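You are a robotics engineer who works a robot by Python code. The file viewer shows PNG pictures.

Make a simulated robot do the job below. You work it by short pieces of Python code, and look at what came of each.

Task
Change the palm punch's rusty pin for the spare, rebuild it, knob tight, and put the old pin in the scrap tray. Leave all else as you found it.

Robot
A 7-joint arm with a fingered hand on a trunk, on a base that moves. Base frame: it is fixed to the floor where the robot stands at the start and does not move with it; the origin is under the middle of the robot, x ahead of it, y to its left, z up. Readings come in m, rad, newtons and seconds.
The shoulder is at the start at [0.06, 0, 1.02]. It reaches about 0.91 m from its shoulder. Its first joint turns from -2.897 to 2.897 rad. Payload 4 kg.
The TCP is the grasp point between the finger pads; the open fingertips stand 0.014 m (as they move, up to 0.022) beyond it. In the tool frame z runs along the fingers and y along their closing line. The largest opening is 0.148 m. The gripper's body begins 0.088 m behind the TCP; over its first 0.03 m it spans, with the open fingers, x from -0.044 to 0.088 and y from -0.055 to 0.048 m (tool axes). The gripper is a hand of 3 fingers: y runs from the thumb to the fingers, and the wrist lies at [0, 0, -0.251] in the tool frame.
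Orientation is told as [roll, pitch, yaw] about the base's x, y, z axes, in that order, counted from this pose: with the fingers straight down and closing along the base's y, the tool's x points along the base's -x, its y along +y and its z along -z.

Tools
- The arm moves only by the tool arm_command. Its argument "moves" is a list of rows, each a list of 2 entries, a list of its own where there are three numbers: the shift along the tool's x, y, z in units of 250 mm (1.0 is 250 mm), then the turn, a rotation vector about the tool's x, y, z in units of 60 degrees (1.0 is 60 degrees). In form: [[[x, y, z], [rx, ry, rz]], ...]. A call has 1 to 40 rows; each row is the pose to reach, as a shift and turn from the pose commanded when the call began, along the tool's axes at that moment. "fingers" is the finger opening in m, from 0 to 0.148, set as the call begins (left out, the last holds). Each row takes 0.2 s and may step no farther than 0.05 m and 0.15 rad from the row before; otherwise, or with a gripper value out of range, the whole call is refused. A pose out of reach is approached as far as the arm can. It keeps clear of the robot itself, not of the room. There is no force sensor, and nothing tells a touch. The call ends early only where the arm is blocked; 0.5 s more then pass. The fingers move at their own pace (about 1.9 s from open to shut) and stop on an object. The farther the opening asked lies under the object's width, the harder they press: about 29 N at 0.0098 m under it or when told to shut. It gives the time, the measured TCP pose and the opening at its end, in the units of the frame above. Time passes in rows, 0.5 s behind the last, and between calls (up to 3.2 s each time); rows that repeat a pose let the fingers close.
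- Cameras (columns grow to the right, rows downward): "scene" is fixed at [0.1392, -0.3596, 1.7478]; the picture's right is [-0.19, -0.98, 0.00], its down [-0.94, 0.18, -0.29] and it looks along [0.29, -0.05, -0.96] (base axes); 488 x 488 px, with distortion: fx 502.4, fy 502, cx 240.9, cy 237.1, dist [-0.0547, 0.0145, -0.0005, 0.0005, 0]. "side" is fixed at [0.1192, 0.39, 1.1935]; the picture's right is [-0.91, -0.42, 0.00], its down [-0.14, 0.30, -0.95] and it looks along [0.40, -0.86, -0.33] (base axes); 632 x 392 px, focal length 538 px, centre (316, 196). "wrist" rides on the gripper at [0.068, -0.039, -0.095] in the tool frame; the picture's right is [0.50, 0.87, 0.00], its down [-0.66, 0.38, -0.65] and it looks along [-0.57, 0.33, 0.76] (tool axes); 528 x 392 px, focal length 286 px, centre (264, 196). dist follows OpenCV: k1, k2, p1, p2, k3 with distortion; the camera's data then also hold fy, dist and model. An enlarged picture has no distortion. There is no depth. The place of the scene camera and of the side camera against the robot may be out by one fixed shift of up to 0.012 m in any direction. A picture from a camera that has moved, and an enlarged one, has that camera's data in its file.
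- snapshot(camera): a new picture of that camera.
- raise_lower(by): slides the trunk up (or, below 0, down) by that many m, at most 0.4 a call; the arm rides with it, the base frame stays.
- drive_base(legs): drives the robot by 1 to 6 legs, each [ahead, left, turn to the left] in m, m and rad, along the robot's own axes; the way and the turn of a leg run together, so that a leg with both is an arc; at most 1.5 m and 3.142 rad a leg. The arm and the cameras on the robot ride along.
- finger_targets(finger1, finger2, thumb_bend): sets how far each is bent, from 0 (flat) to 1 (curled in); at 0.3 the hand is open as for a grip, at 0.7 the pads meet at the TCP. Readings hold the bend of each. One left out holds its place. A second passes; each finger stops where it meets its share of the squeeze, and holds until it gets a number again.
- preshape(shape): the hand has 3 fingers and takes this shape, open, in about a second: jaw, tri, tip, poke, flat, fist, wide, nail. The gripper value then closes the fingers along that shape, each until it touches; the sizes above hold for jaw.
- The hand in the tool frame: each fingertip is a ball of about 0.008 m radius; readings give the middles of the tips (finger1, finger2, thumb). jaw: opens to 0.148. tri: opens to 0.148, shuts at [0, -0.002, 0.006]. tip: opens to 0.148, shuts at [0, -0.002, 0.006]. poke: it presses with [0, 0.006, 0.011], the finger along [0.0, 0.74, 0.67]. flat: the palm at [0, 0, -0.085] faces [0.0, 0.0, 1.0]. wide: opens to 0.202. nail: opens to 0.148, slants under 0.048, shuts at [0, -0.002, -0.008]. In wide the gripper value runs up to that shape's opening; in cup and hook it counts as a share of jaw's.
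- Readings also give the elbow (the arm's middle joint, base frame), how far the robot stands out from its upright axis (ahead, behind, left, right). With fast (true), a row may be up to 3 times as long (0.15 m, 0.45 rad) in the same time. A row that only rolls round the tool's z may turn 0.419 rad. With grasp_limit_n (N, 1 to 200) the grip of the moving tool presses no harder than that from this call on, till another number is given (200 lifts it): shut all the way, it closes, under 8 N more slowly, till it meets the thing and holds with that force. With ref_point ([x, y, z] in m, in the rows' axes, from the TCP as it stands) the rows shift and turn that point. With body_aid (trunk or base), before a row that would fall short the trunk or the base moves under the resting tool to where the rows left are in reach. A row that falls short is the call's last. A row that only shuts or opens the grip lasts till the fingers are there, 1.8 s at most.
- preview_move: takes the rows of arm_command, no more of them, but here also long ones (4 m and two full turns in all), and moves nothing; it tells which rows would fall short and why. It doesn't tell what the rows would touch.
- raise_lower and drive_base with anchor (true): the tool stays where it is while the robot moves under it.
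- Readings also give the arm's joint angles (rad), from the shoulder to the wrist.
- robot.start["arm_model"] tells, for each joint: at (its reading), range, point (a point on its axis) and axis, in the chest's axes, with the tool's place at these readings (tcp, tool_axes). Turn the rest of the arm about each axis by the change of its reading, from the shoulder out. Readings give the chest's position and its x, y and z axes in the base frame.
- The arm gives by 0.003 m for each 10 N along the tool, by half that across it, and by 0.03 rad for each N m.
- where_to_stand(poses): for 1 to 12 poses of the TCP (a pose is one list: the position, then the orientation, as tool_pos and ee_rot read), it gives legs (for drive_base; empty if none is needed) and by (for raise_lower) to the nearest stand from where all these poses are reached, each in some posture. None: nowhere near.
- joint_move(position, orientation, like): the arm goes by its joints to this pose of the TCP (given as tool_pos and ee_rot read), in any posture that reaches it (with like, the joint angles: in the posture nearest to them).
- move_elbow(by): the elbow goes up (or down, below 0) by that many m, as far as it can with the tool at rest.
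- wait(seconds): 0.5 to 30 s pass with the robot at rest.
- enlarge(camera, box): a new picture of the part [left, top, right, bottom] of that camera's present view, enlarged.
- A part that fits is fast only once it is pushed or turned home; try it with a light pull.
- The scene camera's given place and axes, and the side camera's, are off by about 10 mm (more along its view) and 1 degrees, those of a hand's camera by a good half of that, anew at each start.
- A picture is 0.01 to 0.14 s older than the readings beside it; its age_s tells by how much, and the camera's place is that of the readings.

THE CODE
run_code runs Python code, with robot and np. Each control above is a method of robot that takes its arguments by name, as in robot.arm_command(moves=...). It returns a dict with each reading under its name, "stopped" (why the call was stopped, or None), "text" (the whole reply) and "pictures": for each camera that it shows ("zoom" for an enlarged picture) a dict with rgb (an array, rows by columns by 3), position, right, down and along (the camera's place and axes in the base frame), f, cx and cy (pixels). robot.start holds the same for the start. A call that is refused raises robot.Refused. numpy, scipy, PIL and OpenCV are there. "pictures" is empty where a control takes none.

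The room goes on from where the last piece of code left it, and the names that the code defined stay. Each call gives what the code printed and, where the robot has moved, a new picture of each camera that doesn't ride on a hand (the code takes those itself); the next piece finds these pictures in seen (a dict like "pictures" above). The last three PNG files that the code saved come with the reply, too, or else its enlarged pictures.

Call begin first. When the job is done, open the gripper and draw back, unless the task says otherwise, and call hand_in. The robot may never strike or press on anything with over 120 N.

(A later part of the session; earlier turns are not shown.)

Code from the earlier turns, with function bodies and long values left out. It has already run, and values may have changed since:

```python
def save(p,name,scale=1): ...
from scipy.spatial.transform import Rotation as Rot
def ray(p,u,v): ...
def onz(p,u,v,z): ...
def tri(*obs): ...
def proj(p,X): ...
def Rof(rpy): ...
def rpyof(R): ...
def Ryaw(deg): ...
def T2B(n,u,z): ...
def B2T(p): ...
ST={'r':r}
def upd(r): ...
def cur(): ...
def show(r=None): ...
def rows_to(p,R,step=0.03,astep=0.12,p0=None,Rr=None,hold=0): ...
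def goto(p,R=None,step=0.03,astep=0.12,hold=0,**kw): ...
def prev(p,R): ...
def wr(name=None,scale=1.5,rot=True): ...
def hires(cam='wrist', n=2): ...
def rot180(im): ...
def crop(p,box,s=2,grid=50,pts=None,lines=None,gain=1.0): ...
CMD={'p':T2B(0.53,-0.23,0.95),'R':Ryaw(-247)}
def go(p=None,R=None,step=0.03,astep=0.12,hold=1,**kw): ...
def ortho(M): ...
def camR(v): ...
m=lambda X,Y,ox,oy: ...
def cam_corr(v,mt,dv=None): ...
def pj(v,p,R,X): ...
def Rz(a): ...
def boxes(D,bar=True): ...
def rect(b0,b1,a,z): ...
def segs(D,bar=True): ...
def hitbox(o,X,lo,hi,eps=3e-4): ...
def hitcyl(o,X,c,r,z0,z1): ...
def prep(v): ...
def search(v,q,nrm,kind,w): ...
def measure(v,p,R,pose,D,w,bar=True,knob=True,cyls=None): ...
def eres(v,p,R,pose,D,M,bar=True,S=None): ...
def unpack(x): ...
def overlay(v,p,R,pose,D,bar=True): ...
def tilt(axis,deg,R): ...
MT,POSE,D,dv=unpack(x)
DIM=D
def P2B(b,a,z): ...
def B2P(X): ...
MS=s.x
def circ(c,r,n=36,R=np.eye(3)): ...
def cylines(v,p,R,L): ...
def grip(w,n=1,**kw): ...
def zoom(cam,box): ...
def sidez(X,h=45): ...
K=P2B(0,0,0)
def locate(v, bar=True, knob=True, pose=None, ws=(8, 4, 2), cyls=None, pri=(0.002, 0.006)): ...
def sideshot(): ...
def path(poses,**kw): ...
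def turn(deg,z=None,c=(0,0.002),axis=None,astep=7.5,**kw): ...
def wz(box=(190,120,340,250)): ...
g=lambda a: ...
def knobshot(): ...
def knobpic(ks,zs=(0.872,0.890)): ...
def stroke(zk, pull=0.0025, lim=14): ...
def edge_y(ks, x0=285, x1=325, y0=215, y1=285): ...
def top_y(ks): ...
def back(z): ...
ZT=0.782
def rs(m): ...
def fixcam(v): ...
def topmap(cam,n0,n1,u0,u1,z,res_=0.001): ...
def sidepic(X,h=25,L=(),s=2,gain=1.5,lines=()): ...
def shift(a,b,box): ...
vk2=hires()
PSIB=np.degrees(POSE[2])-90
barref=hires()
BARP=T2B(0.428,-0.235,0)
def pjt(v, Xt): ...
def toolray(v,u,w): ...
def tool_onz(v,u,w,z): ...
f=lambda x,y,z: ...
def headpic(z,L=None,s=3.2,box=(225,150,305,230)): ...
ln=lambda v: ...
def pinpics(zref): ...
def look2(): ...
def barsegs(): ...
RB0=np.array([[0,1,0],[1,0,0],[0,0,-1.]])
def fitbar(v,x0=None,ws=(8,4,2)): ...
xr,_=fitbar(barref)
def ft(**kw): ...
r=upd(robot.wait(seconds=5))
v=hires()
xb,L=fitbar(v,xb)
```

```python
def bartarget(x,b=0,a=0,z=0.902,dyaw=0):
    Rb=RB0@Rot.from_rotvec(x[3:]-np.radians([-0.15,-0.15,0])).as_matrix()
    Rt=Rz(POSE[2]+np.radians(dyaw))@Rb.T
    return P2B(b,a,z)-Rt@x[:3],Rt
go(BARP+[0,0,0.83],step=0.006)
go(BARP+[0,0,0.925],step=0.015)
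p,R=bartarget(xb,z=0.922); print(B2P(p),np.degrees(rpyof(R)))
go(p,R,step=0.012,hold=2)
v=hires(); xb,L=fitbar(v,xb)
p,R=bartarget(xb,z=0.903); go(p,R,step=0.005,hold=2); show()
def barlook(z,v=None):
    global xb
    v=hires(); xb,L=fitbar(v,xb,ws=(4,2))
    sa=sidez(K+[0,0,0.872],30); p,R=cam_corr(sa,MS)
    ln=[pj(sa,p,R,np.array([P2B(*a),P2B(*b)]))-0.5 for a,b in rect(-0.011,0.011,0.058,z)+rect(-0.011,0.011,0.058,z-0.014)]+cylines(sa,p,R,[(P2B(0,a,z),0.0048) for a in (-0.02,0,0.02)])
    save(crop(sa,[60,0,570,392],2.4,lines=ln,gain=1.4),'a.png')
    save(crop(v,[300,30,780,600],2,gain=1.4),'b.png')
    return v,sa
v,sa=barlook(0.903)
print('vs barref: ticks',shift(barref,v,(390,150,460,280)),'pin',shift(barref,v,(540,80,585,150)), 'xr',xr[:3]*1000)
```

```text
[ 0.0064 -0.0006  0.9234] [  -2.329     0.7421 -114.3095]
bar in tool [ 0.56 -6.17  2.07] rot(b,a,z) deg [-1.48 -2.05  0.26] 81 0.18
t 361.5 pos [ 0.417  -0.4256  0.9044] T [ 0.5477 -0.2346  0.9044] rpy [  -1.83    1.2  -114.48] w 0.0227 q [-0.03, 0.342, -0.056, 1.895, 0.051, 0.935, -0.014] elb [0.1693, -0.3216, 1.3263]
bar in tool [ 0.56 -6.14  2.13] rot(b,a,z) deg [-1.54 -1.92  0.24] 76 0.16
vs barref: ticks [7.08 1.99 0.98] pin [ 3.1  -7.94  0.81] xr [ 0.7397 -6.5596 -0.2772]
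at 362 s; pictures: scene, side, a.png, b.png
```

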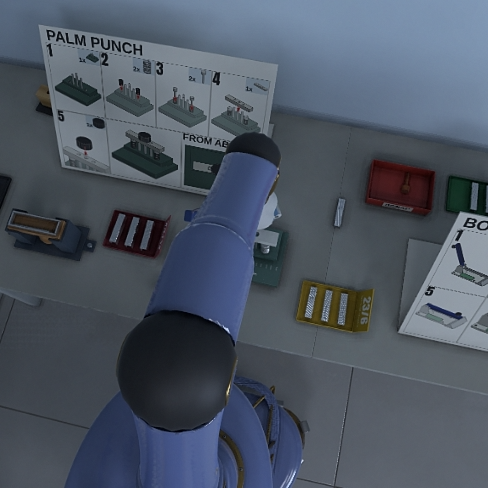

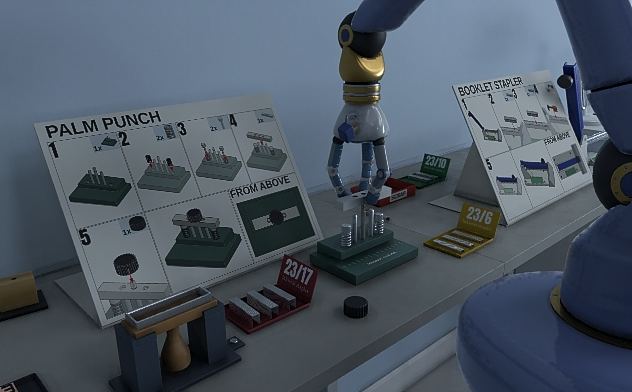

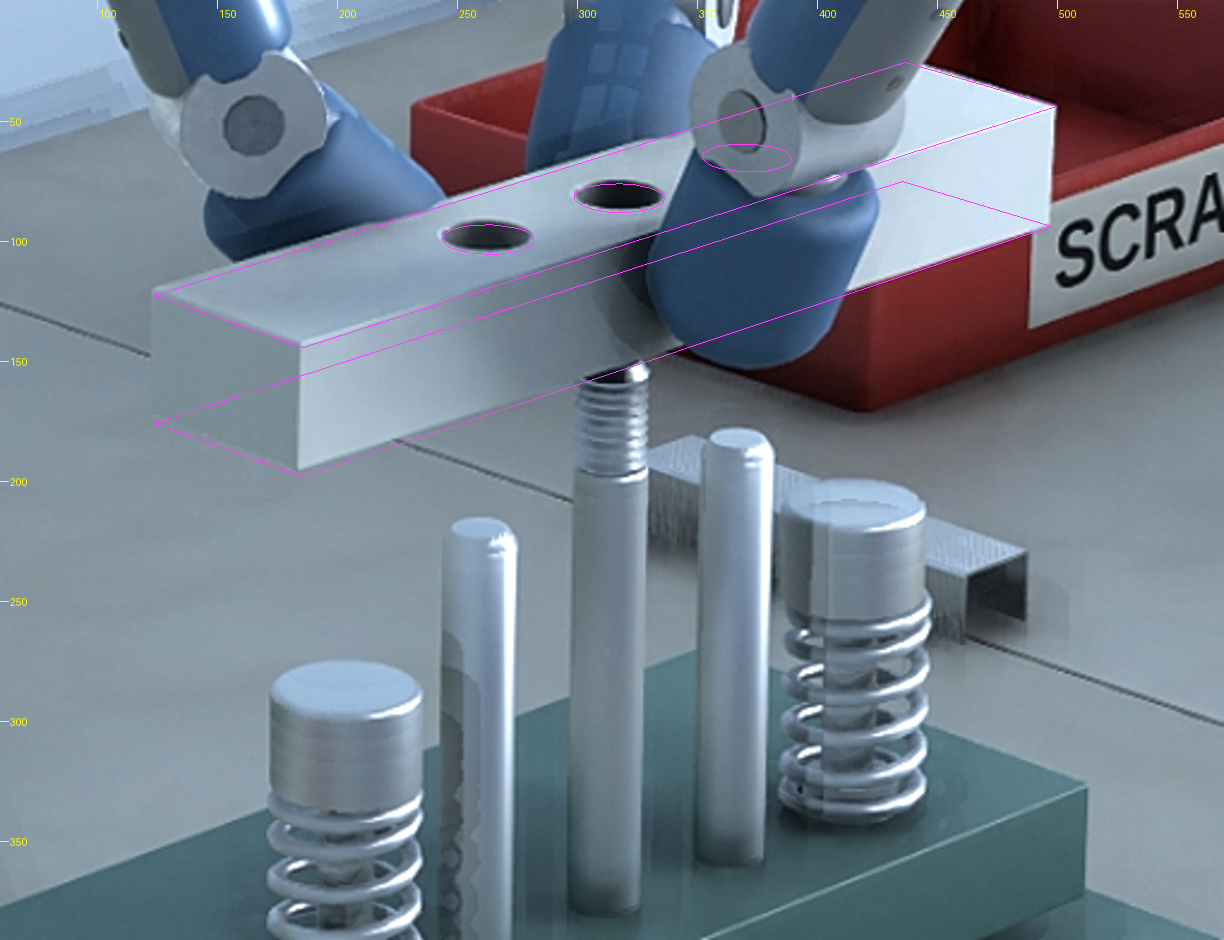

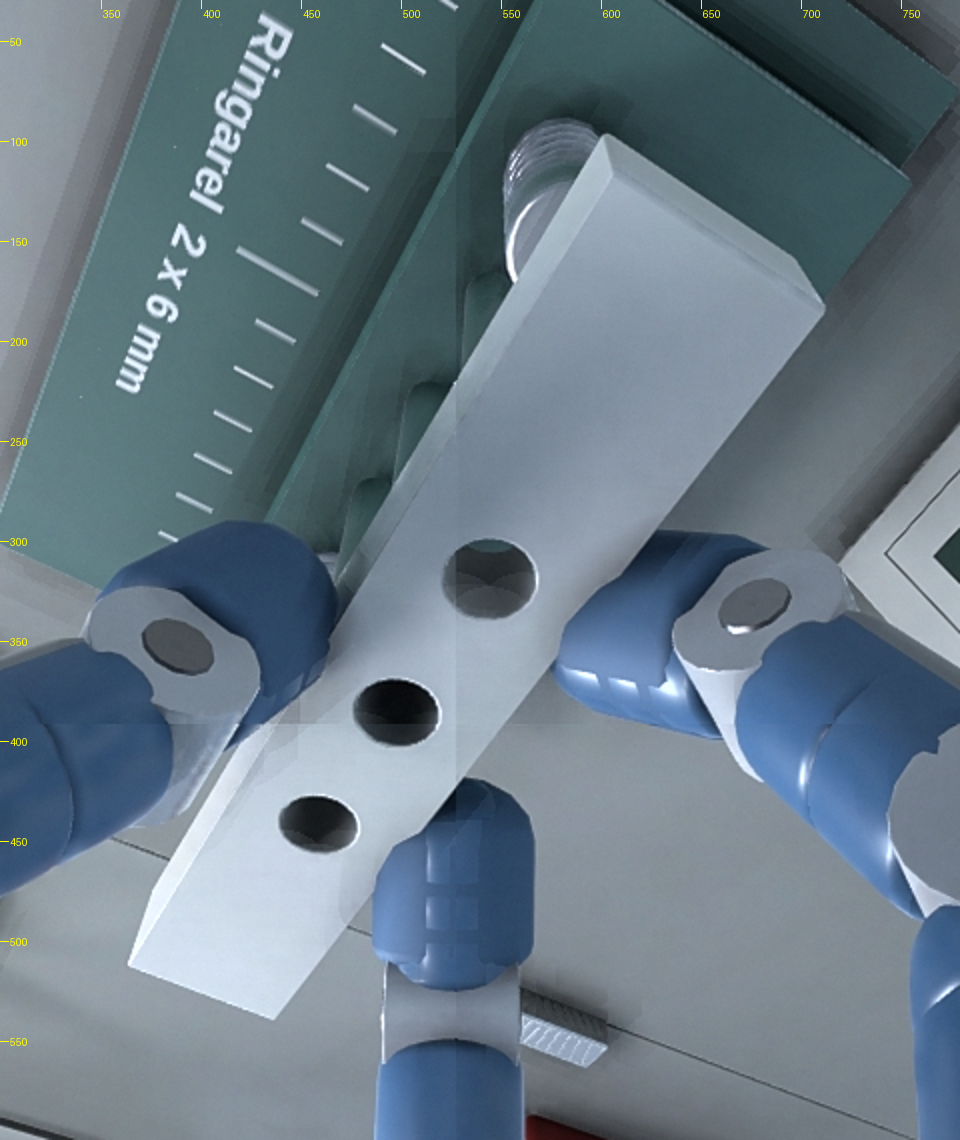

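```python
p0=CMD['p'].copy(); z0=0.903
def lowerbar(zs_,tol=0.0012):
    global xb
    for z in zs_:
        go(p0+[0,0,z-z0],step=0.0015,hold=2)
        old=xb.copy(); v=hires(); xb,L=fitbar(v,xb,ws=(5,2)); dz=cur()[0][2]-CMD['p'][2]; print(z,'dz',round(dz*1000,1))
        if abs(xb[2]-old[2])>tol or np.degrees(np.abs(xb[3:]-old[3:]).max())>1.5 or dz>0.002: print('touch'); break
    return z
z=lowerbar([0.899,0.896,0.892,0.887])
v,sa=barlook(z)
```

```text
bar in tool [ 0.56 -6.15  2.08] rot(b,a,z) deg [-1.49 -1.93  0.25] 77 0.17
0.899 dz -1.3
bar in tool [ 0.58 -6.17  2.1 ] rot(b,a,z) deg [-1.47 -1.98  0.25] 75 0.17
0.896 dz -0.5
bar in tool [ 0.6  -6.18  2.08] rot(b,a,z) deg [-1.45 -1.93  0.26] 75 0.17
0.892 dz -0.8
bar in tool [ 0.57 -6.17  2.09] rot(b,a,z) deg [-1.51 -1.93  0.25] 77 0.17
0.887 dz -0.1
bar in tool [ 0.56 -6.18  2.08] rot(b,a,z) deg [-1.49 -1.92  0.26] 78 0.19
at 366 s; pictures: scene, side, a.png, b.png
```

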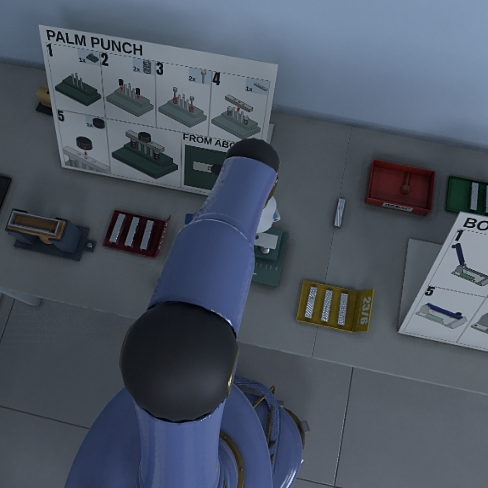

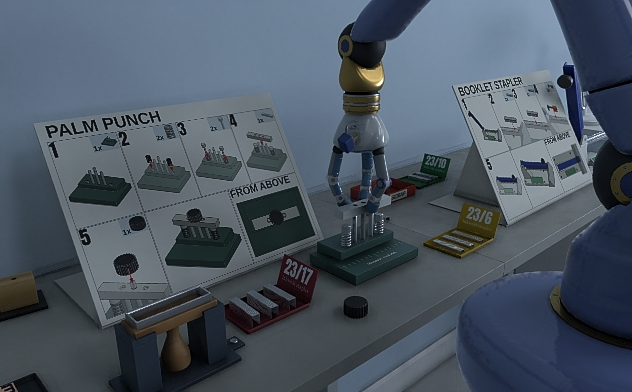

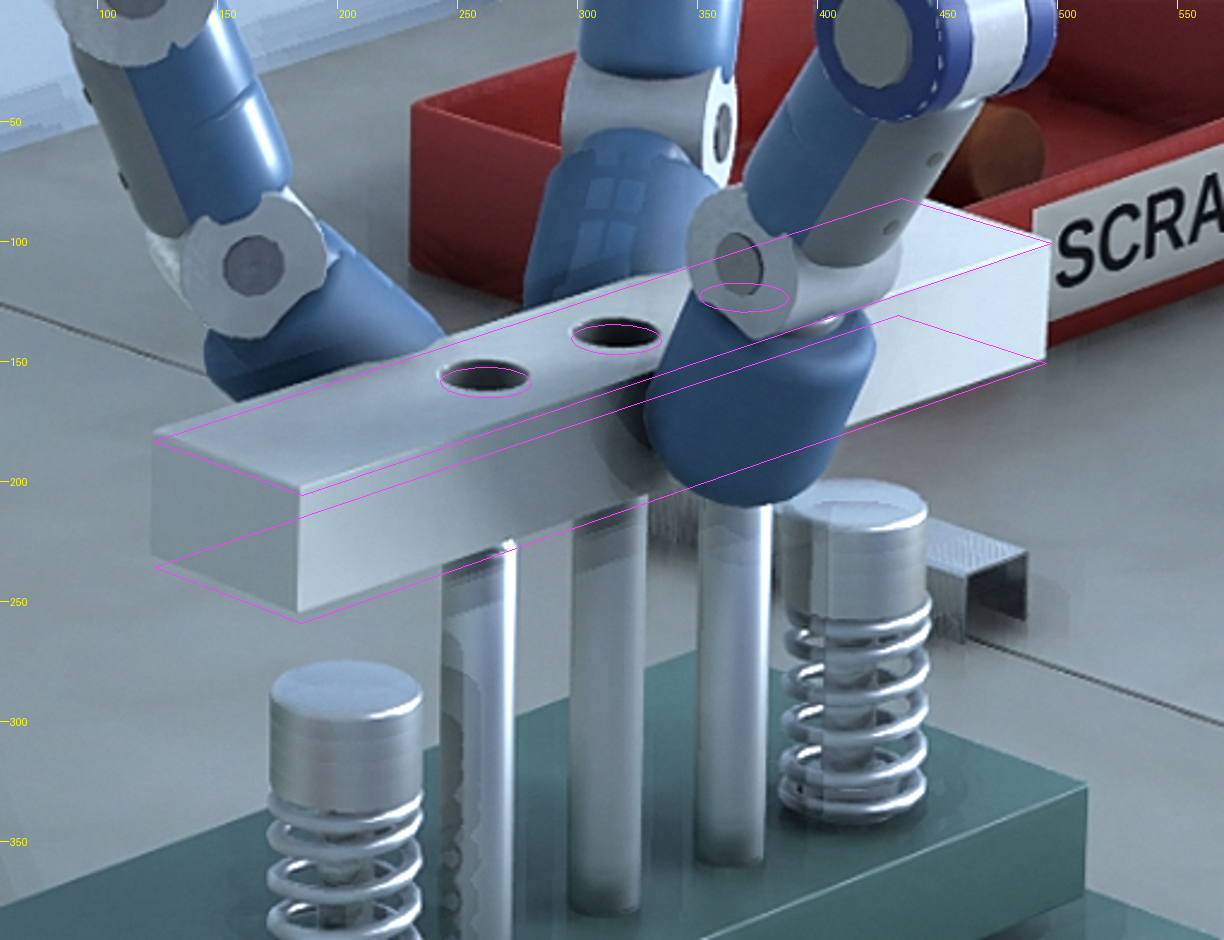

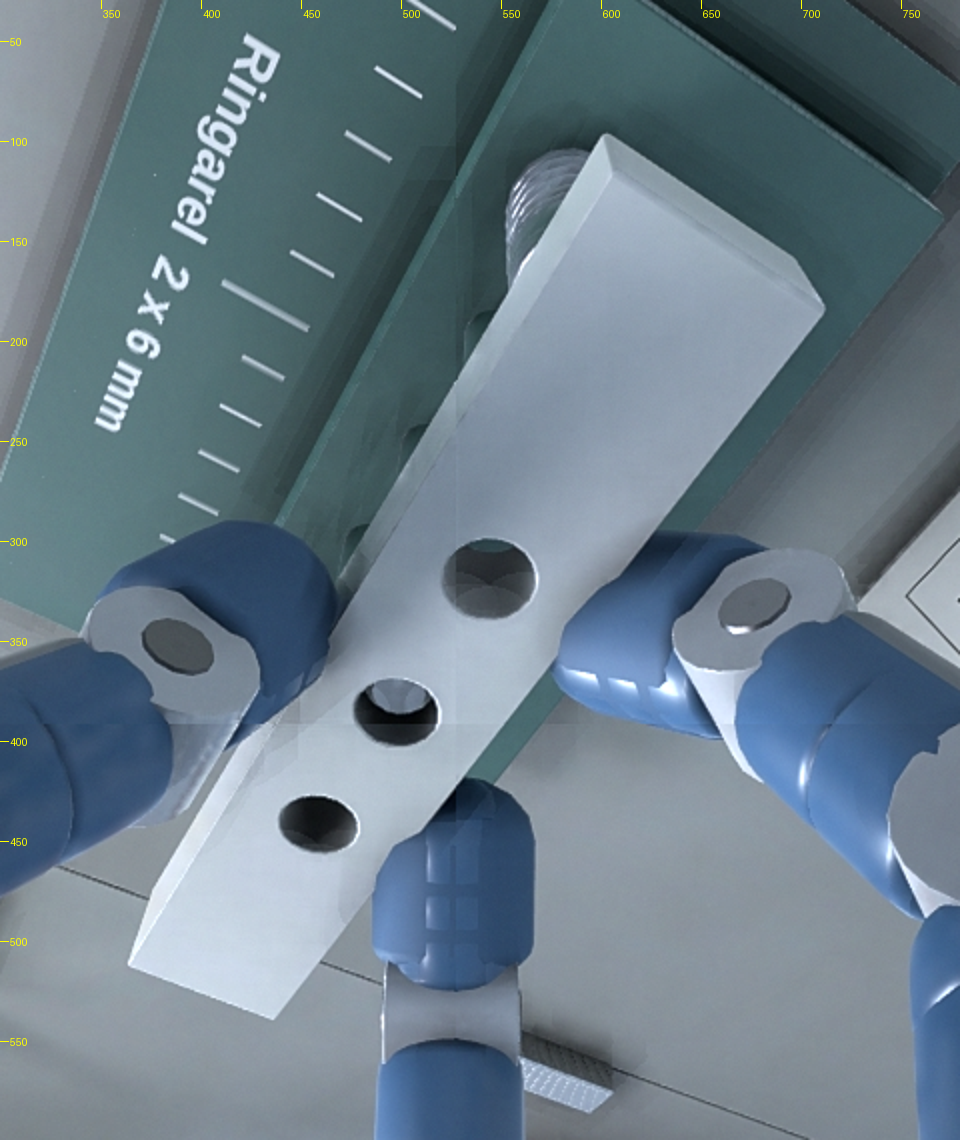

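```python
z=lowerbar([0.8835,0.880,0.876,0.8725,0.871])
v,sa=barlook(0.872)
```

```text
bar in tool [ 0.57 -6.22  2.1 ] rot(b,a,z) deg [-1.52 -1.87  0.24] 77 0.16
0.8835 dz -1.3
bar in tool [ 0.57 -6.23  2.09] rot(b,a,z) deg [-1.51 -2.01  0.25] 78 0.17
0.88 dz 0.7
bar in tool [ 0.57 -6.26  2.06] rot(b,a,z) deg [-1.47 -2.08  0.26] 79 0.18
0.876 dz -0.5
bar in tool [ 0.67 -6.27  2.05] rot(b,a,z) deg [-1.63 -2.14  0.3 ] 80 0.21
0.8725 dz 1.1
bar in tool [ 0.66 -6.22  1.69] rot(b,a,z) deg [-1.74 -1.67  0.29] 78 0.2
0.871 dz 0.5
bar in tool [ 0.66 -6.22  1.7 ] rot(b,a,z) deg [-1.75 -1.68  0.29] 78 0.2
at 372 s; pictures: scene, side, a.png, b.png
```

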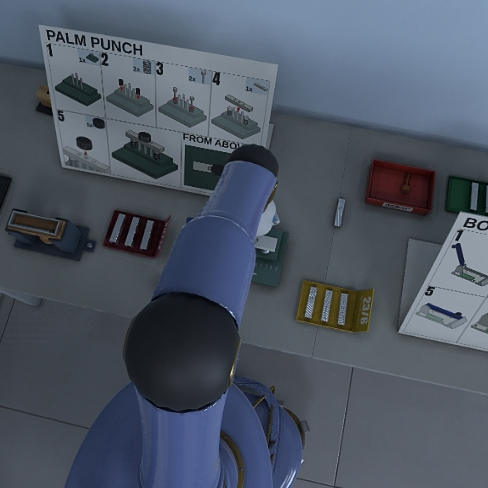

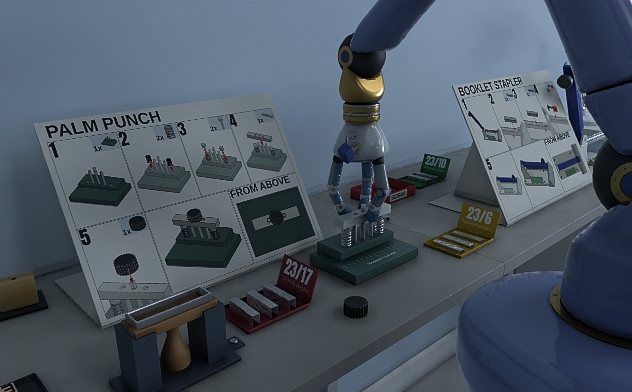

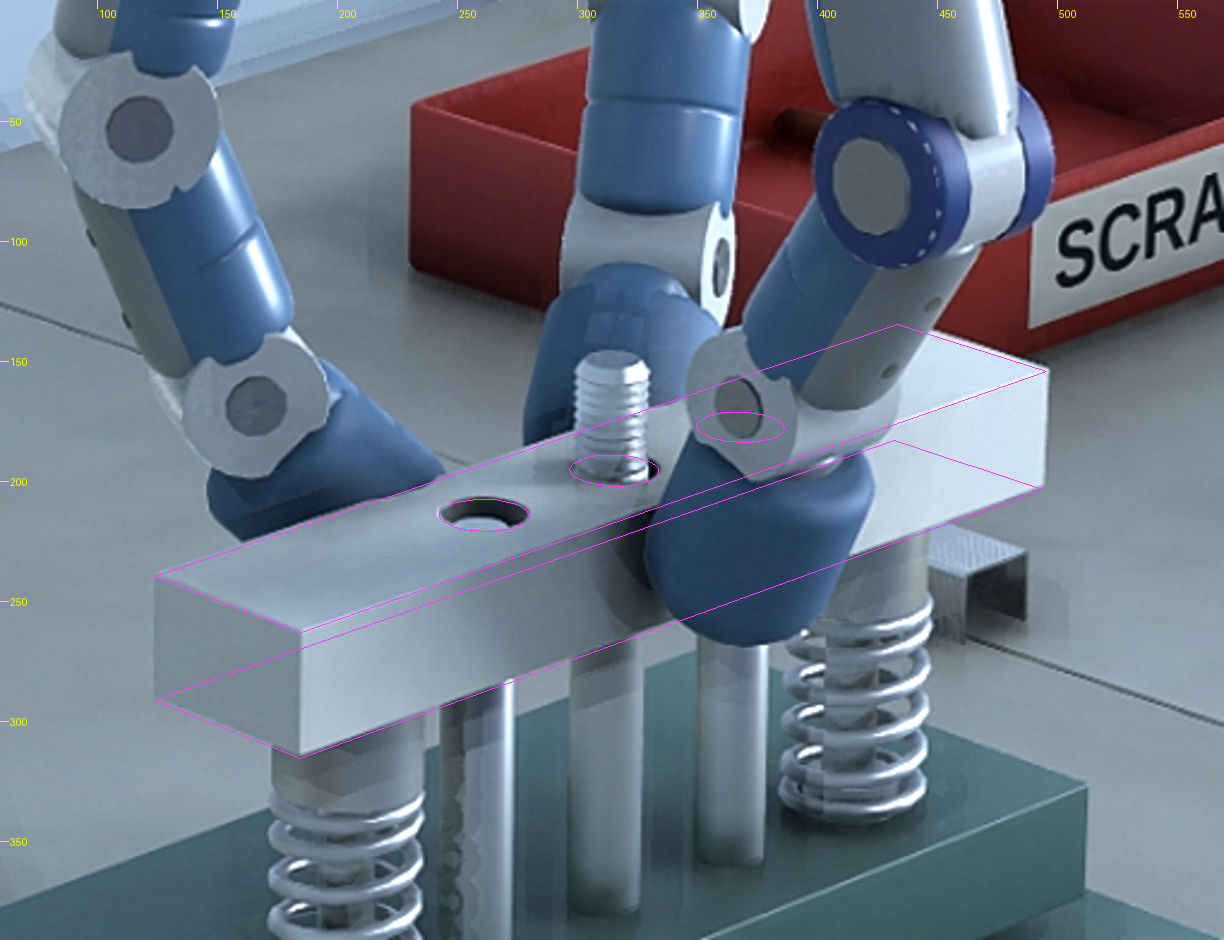

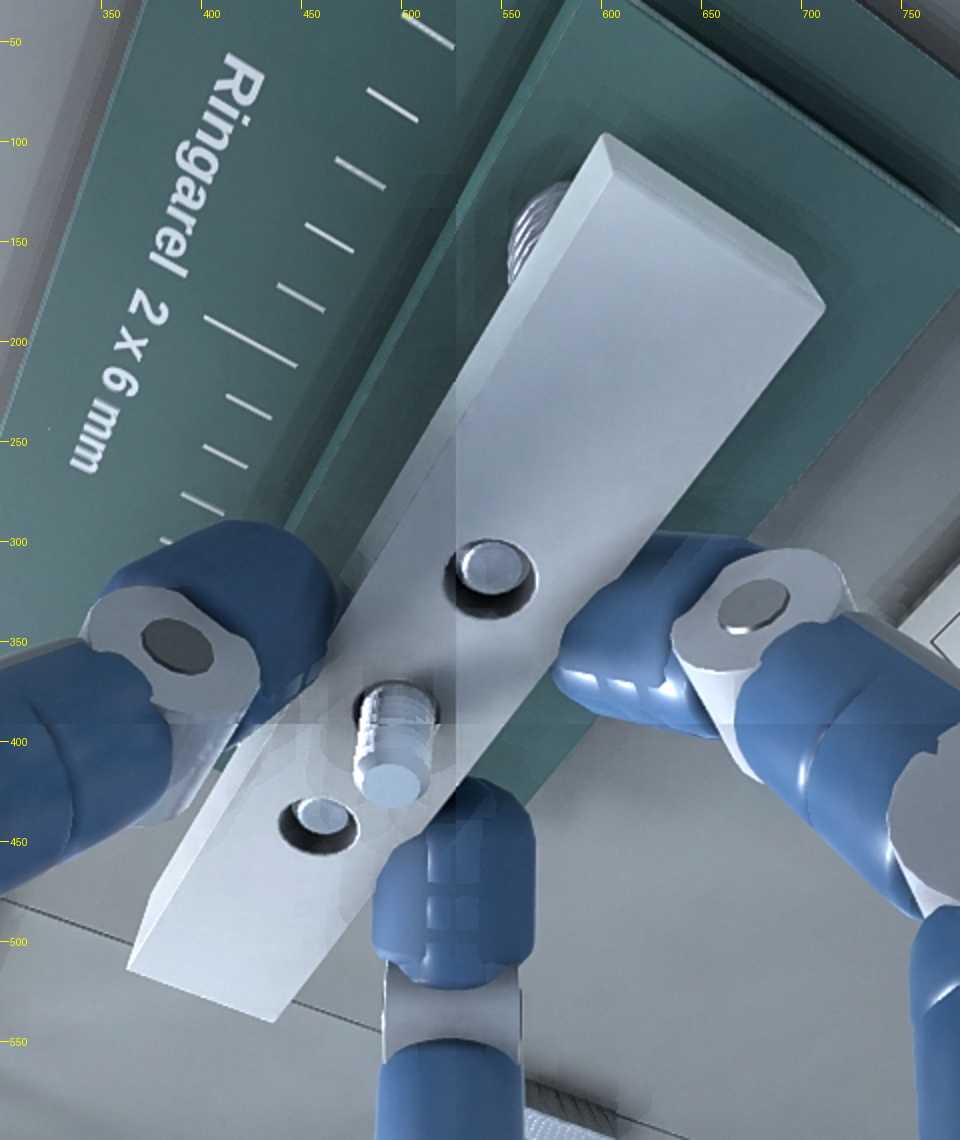

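```python
go(p0+[0,0,0.8722-z0],hold=1)
grip(0.07,n=2)
go(CMD['p']+[0,0,0.03],step=0.008)
go(CMD['p']+[0,0,0.025],Ryaw(PSIB),step=0.015,hold=1)
sa=sidez(K+[0,0,0.86],30); p,R=cam_corr(sa,MS)
save(crop(sa,[60,0,570,392],2.2,lines=overlay(sa,p,R,POSE,DIM),gain=1.4),'a.png')
q=fixcam(vk2); kc=onz(q,527.5,303,ZT+0.0175); print(B2T(kc))
grip(0.056)
go(np.r_[kc[:2],0.93],Ryaw(-54),step=0.025); ST['psi']=-54
go(np.r_[kc[:2],0.825],step=0.02,hold=2); show()
def knobring(v,dz,c=(0,0)): return [pjt(v,circ([c[0],c[1],dz],0.0175))-0.5,pjt(v,circ([c[0],c[1],dz+0.017],0.0175))-0.5]
v=wz((205,110,325,230))
save(crop(v,[60,0,470,392],2.4,lines=knobring(v,0.825-(ZT+0.017)),gain=1.5),'b.png')
```

```text
w 0.0698 [0.51, 0.51, 0.51] [[0.0368, 0.0211, 0.0058], [-0.0367, 0.021, 0.0058], [0.0002, -0.0438, 0.0061]]
[ 0.4304 -0.0979  0.7995]
w 0.0566 [0.55, 0.55, 0.55] [[0.0296, 0.0185, 0.0057], [-0.0302, 0.0177, 0.0063], [0.0004, -0.0356, 0.0048]]
t 381.4 pos [ 0.3593 -0.2538  0.825 ] T [ 0.4289 -0.0977  0.825 ] rpy [ -0.06   0.   -54.32] w 0.0562 q [-0.255, 0.293, 0.188, 2.311, -0.106, 0.546, -0.483] elb [0.1657, -0.2787, 1.3335]
at 381 s; pictures: scene, side, a.png, b.png
```

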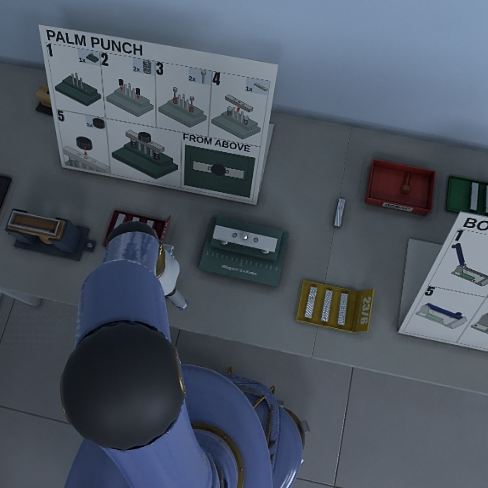

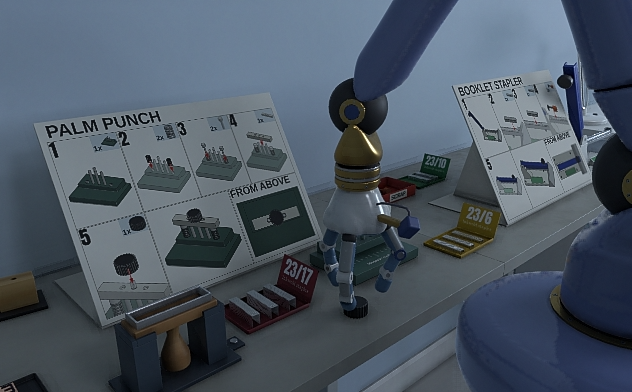

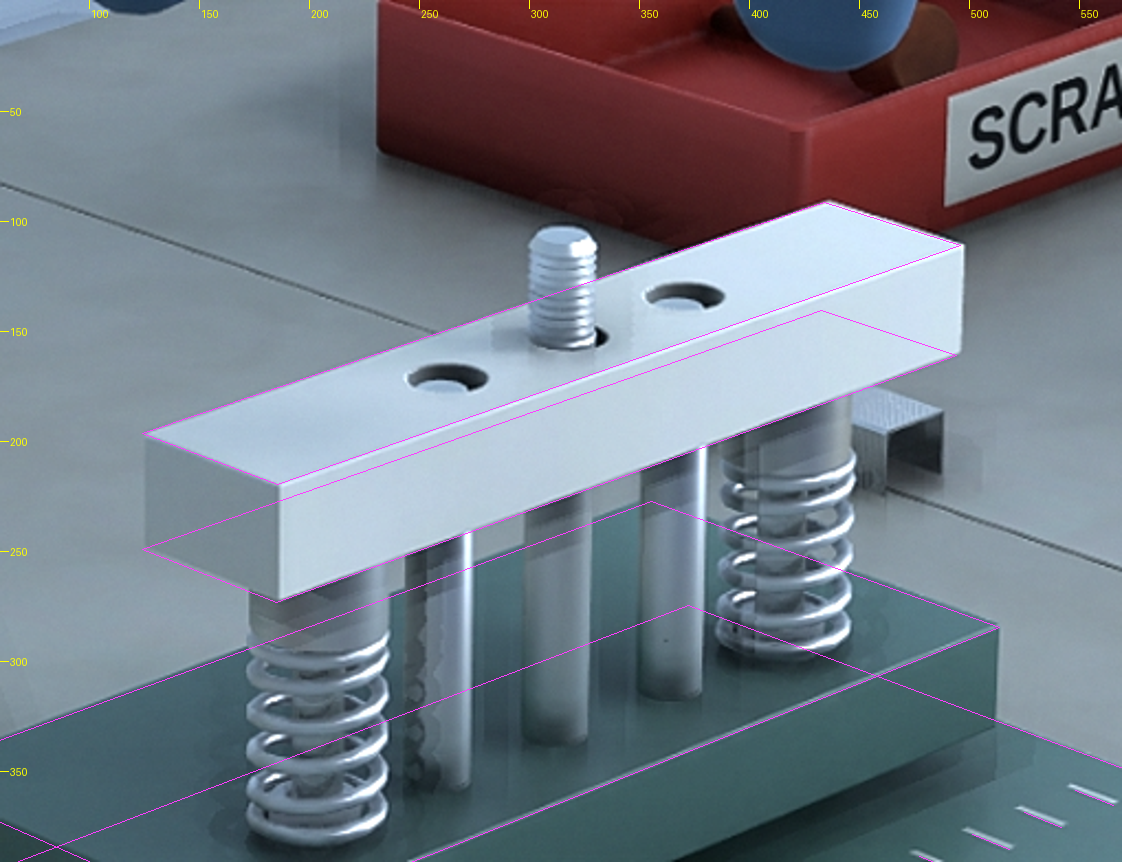

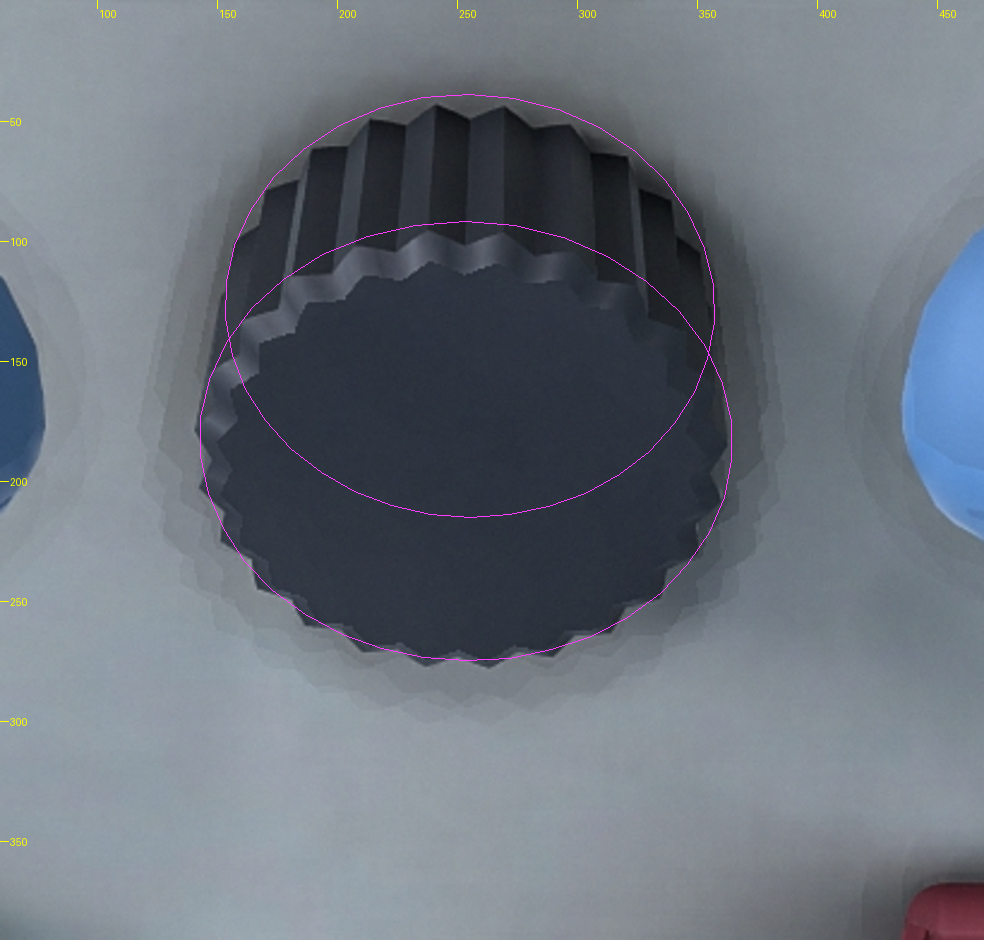

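```python
go(np.r_[kc[:2],0.7980],step=0.006,hold=2)
grip(0.0,n=4,grasp_limit_n=14)
go(np.r_[kc[:2],0.806],step=0.002,hold=1)
v0=wz((195,130,335,250))
go(np.r_[kc[:2],0.93],step=0.015)
go(K+[0,0,0.93],Ryaw(6),step=0.02); ST['psi']=6
go(K+[0,0,0.9045],step=0.006,hold=2); show(); print(ST['r']['fingertips'])
v1=wz((195,130,335,250))
save(np.hstack([crop(x,[80,0,450,392],1.7,lines=knobring(x,-0.001),gain=1.5) for x in (v0,v1)]),'b.png')
ks=knobshot(); save(knobpic(ks,(0.8885,0.9055)),'a.png',1.5)
```

```text
w 0.0282 [0.63, 0.63, 0.62] [[0.0178, 0.0112, 0.0058], [-0.0185, 0.0104, 0.0058], [-0.0004, -0.0228, 0.0051]]
t 392.4 pos [ 0.4107 -0.4213  0.9027] T [ 0.5403 -0.233   0.9027] rpy [-0.17 -0.11  5.61] w 0.0277 q [0.08, 0.305, 0.093, 1.955, -0.038, 0.88, -2.023] elb [0.1543, -0.3267, 1.3312]
[[0.0187, 0.0095, 0.0053], [-0.0185, 0.0104, 0.0058], [-0.0004, -0.0228, 0.0051]]
at 392 s; pictures: scene, side, b.png, a.png
```

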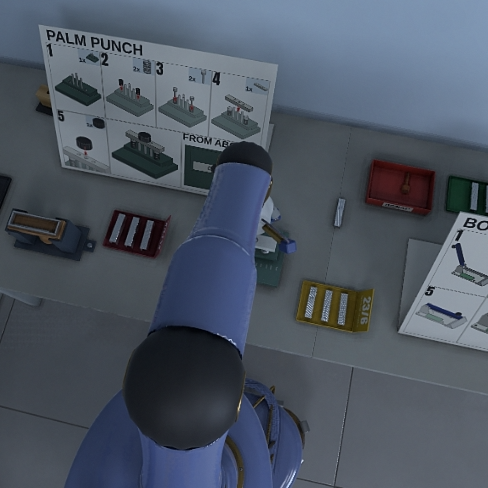

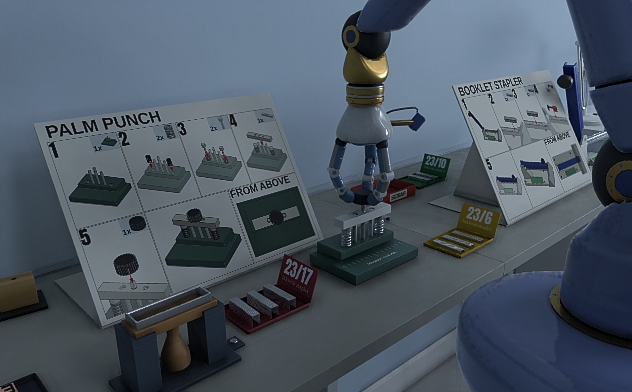

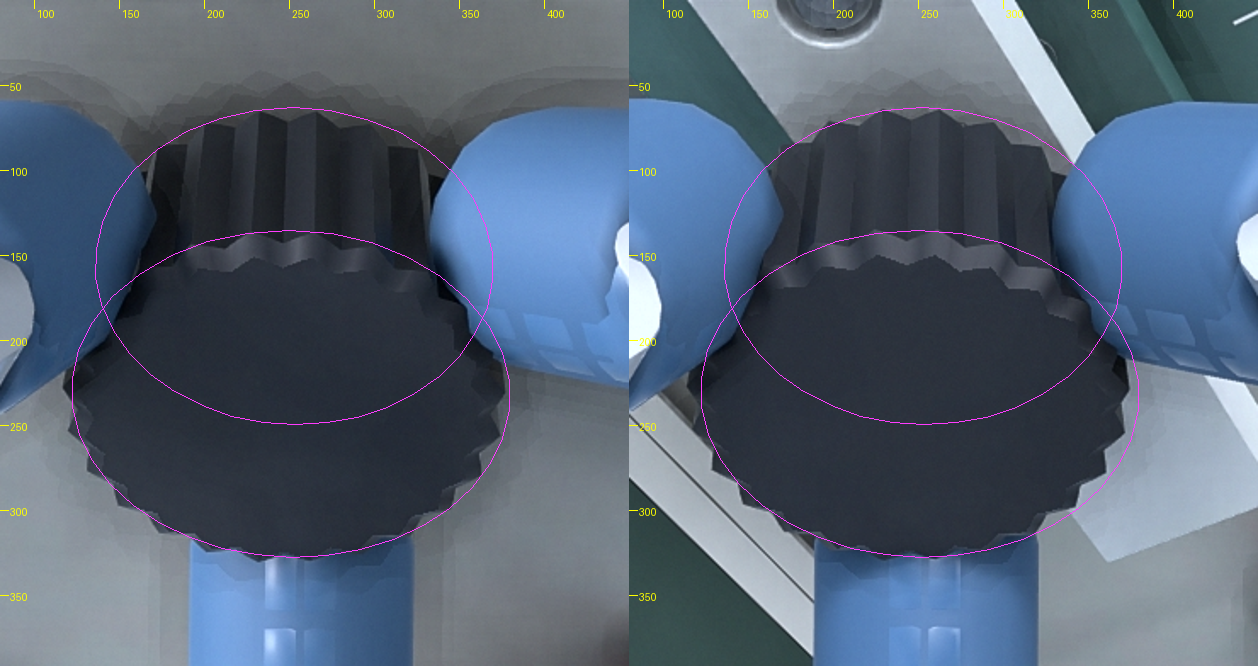

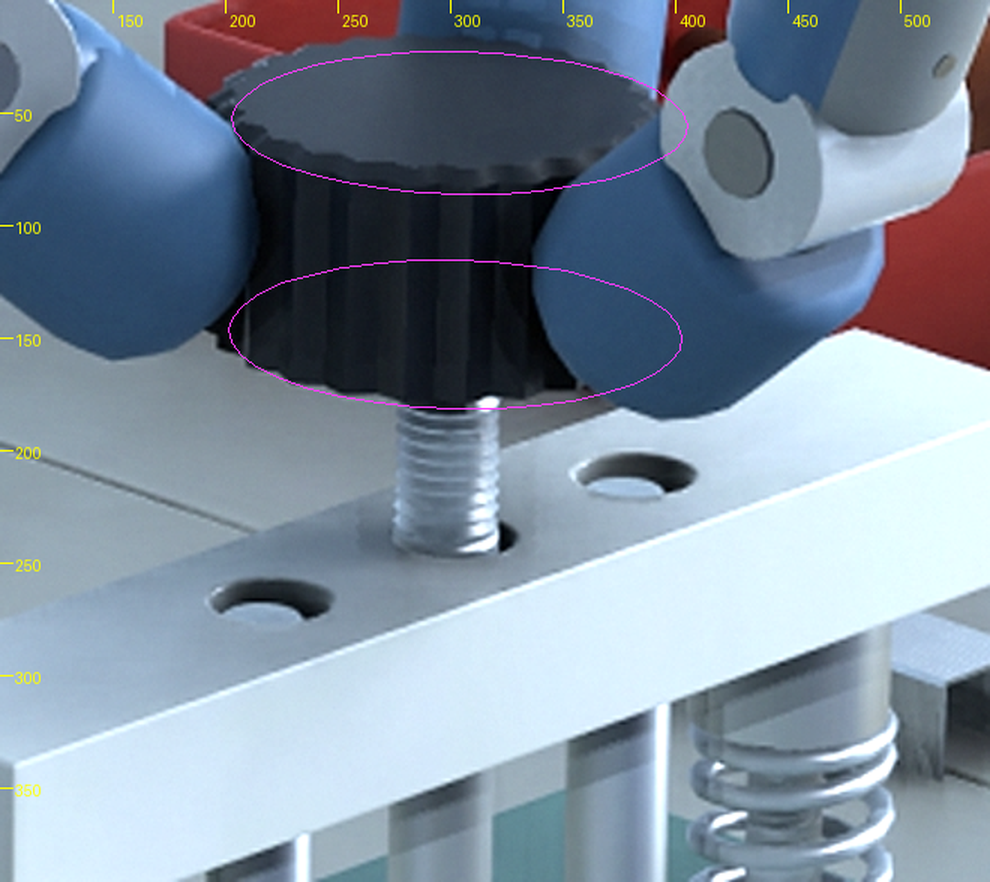

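```python
v=hires(); pt,Rt=locate(v,knob=True,cyls=[((0,0),0.02,0.888,0.906)],pri=(0.002,0.002)); print(B2P(CMD['p']))
ck=np.array([-0.0004,-0.0007,0.0]); print('knob (P)',B2P(pt+Rt@ck))
vz=wz((215,95,300,175)); 
q=dict(vz,p=v['p'],R=v['R'])
save(crop(vz,[0,0,528,392],2,lines=cylines(vz,v['p'],v['R'],[(P2B(0,-0.02,0.8705),0.003),(P2B(0,-0.02,0.872),0.0048),(P2B(0,0,0.8885),0.0175)]),gain=1.4),'a.png')
```

```text
n 144 res 0.42 d [ 1.3 -0.  -0.3 -3.3  3.9  4.5] tool(P) [0.002  0.0003 0.9037] rpy [-0.29  0.13  5.89]
[0.     0.     0.9045]
knob (P) [ 0.0027 -0.0001  0.9037]
at 392 s; pictures: a.png
```

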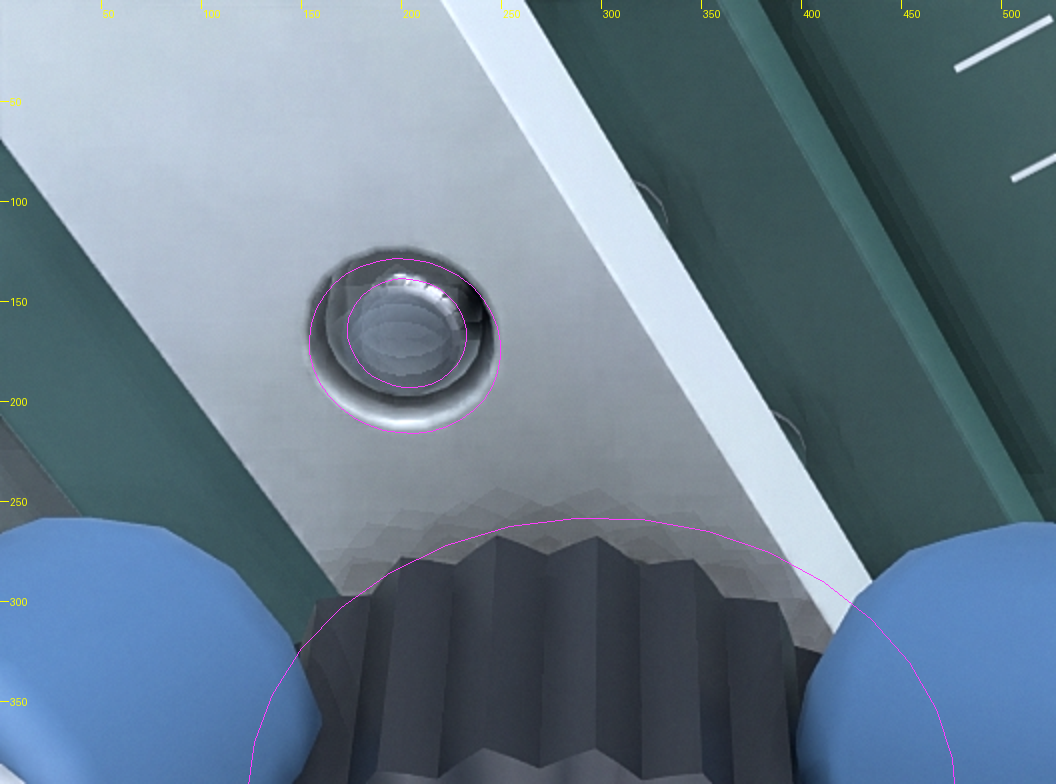

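```python
KX=K[:2]+[-0.0019,0.0014]
go(np.r_[KX,0.9035],step=0.001,hold=2)
v=hires(); pt,Rt=locate(v,knob=True,cyls=[((0,0),0.02,0.886,0.906)],pri=(0.002,0.002)); print('knob (P)',B2P(pt+Rt@ck))
vz=wz((215,95,300,175)); 
save(crop(vz,[0,0,528,392],2,lines=cylines(vz,v['p'],v['R'],[(P2B(0,-0.02,0.8705),0.003),(P2B(0,0,0.8875),0.0175)]),gain=1.4),'b.png')
ks=knobshot(); save(knobpic(ks,(0.8875,0.9045)),'a.png',1.5)
```

```text
n 144 res 0.43 d [ 1.3  1.  -0.2 -1.6  3.   2.4] tool(P) [-0.0003  0.0008  0.9035] rpy [-0.4   0.09  5.87]
knob (P) [0.0004 0.0004 0.9035]
at 394 s; pictures: scene, side, b.png, a.png
```

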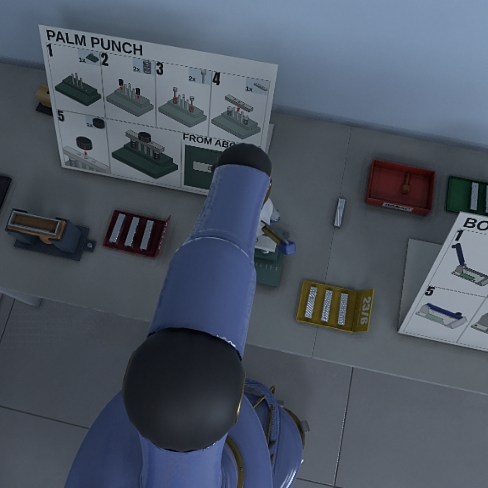

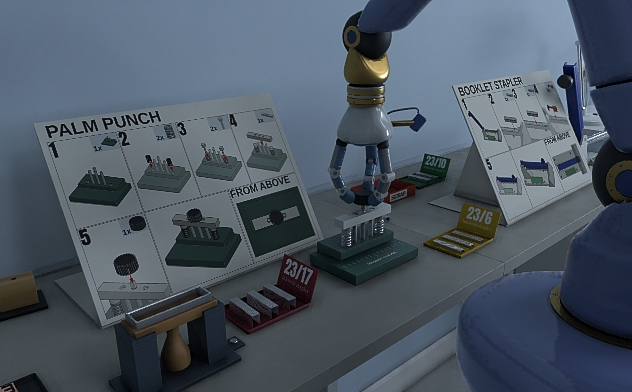

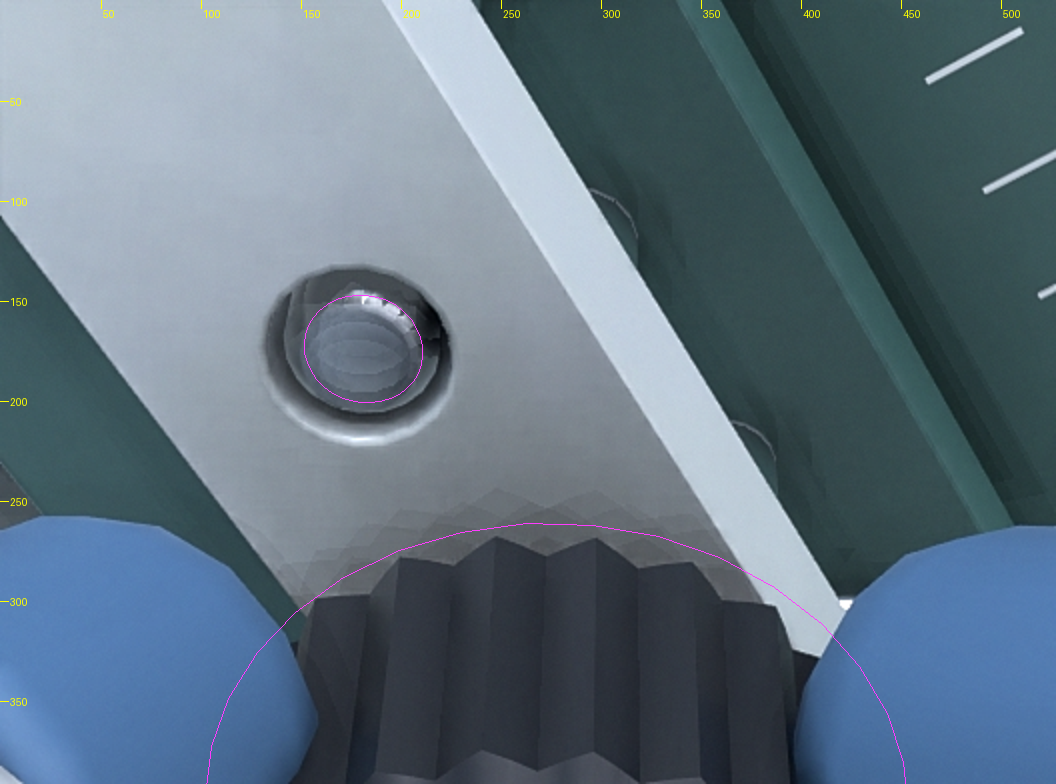

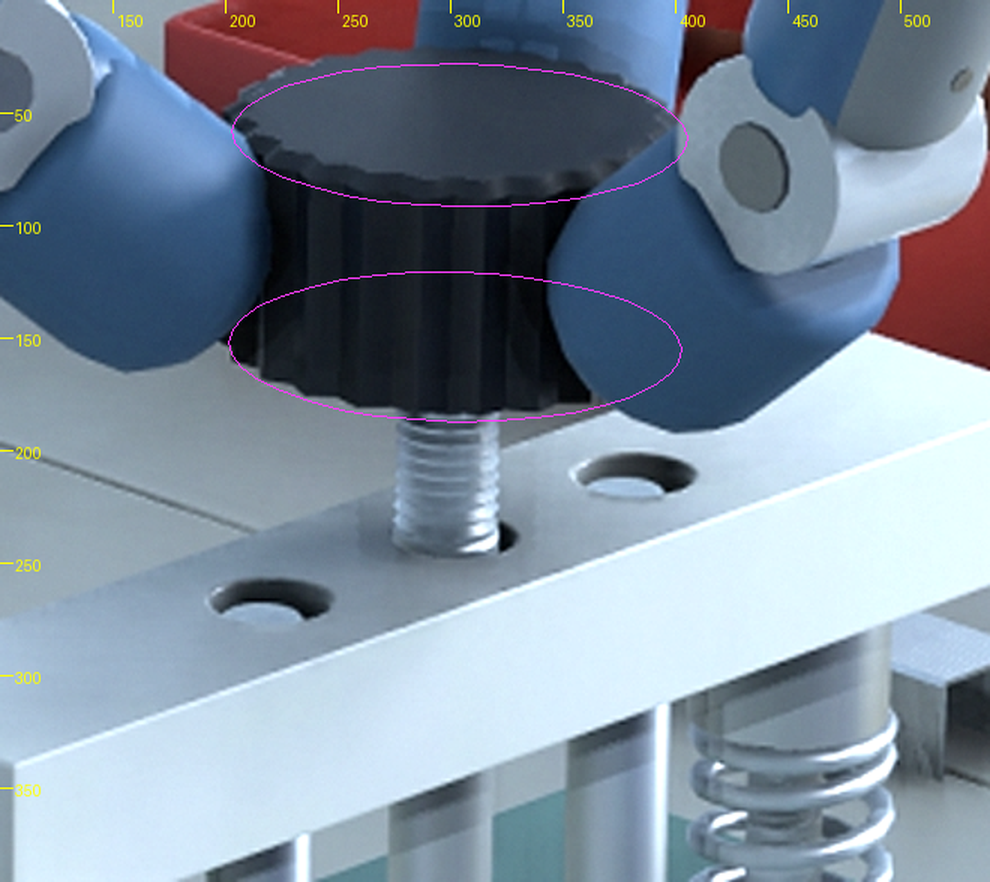

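```python
k0=ks
hist=[]
for z in (0.900,0.897,0.8945,0.8925,0.891):
    go(np.r_[KX,z],step=0.001,hold=2); ks=knobshot(); s_=shift(k0,ks,(225,45,340,150)); hist.append(s_[1]); print(z,cur()[0][2],s_,'expected',round((0.9035-z)*5350,1),top_y(ks))
    if (0.9035-z)*5350-s_[1]>8: break
save(knobpic(ks,(0.877,0.894)),'a.png',1.5)
```

```text
0.9 0.9002 [ 2.74 17.46  0.99] expected 18.7 40
0.897 0.8952 [ 0.86 37.12  1.  ] expected 34.8 58
0.8945 0.8945 [ 0.62 51.01  0.99] expected 48.2 71
0.8925 0.8924 [-0.75 63.96  0.99] expected 58.9 84
0.891 0.8921 [-0.73 64.03  0.99] expected 66.9 84
at 400 s; pictures: scene, side, a.png
```

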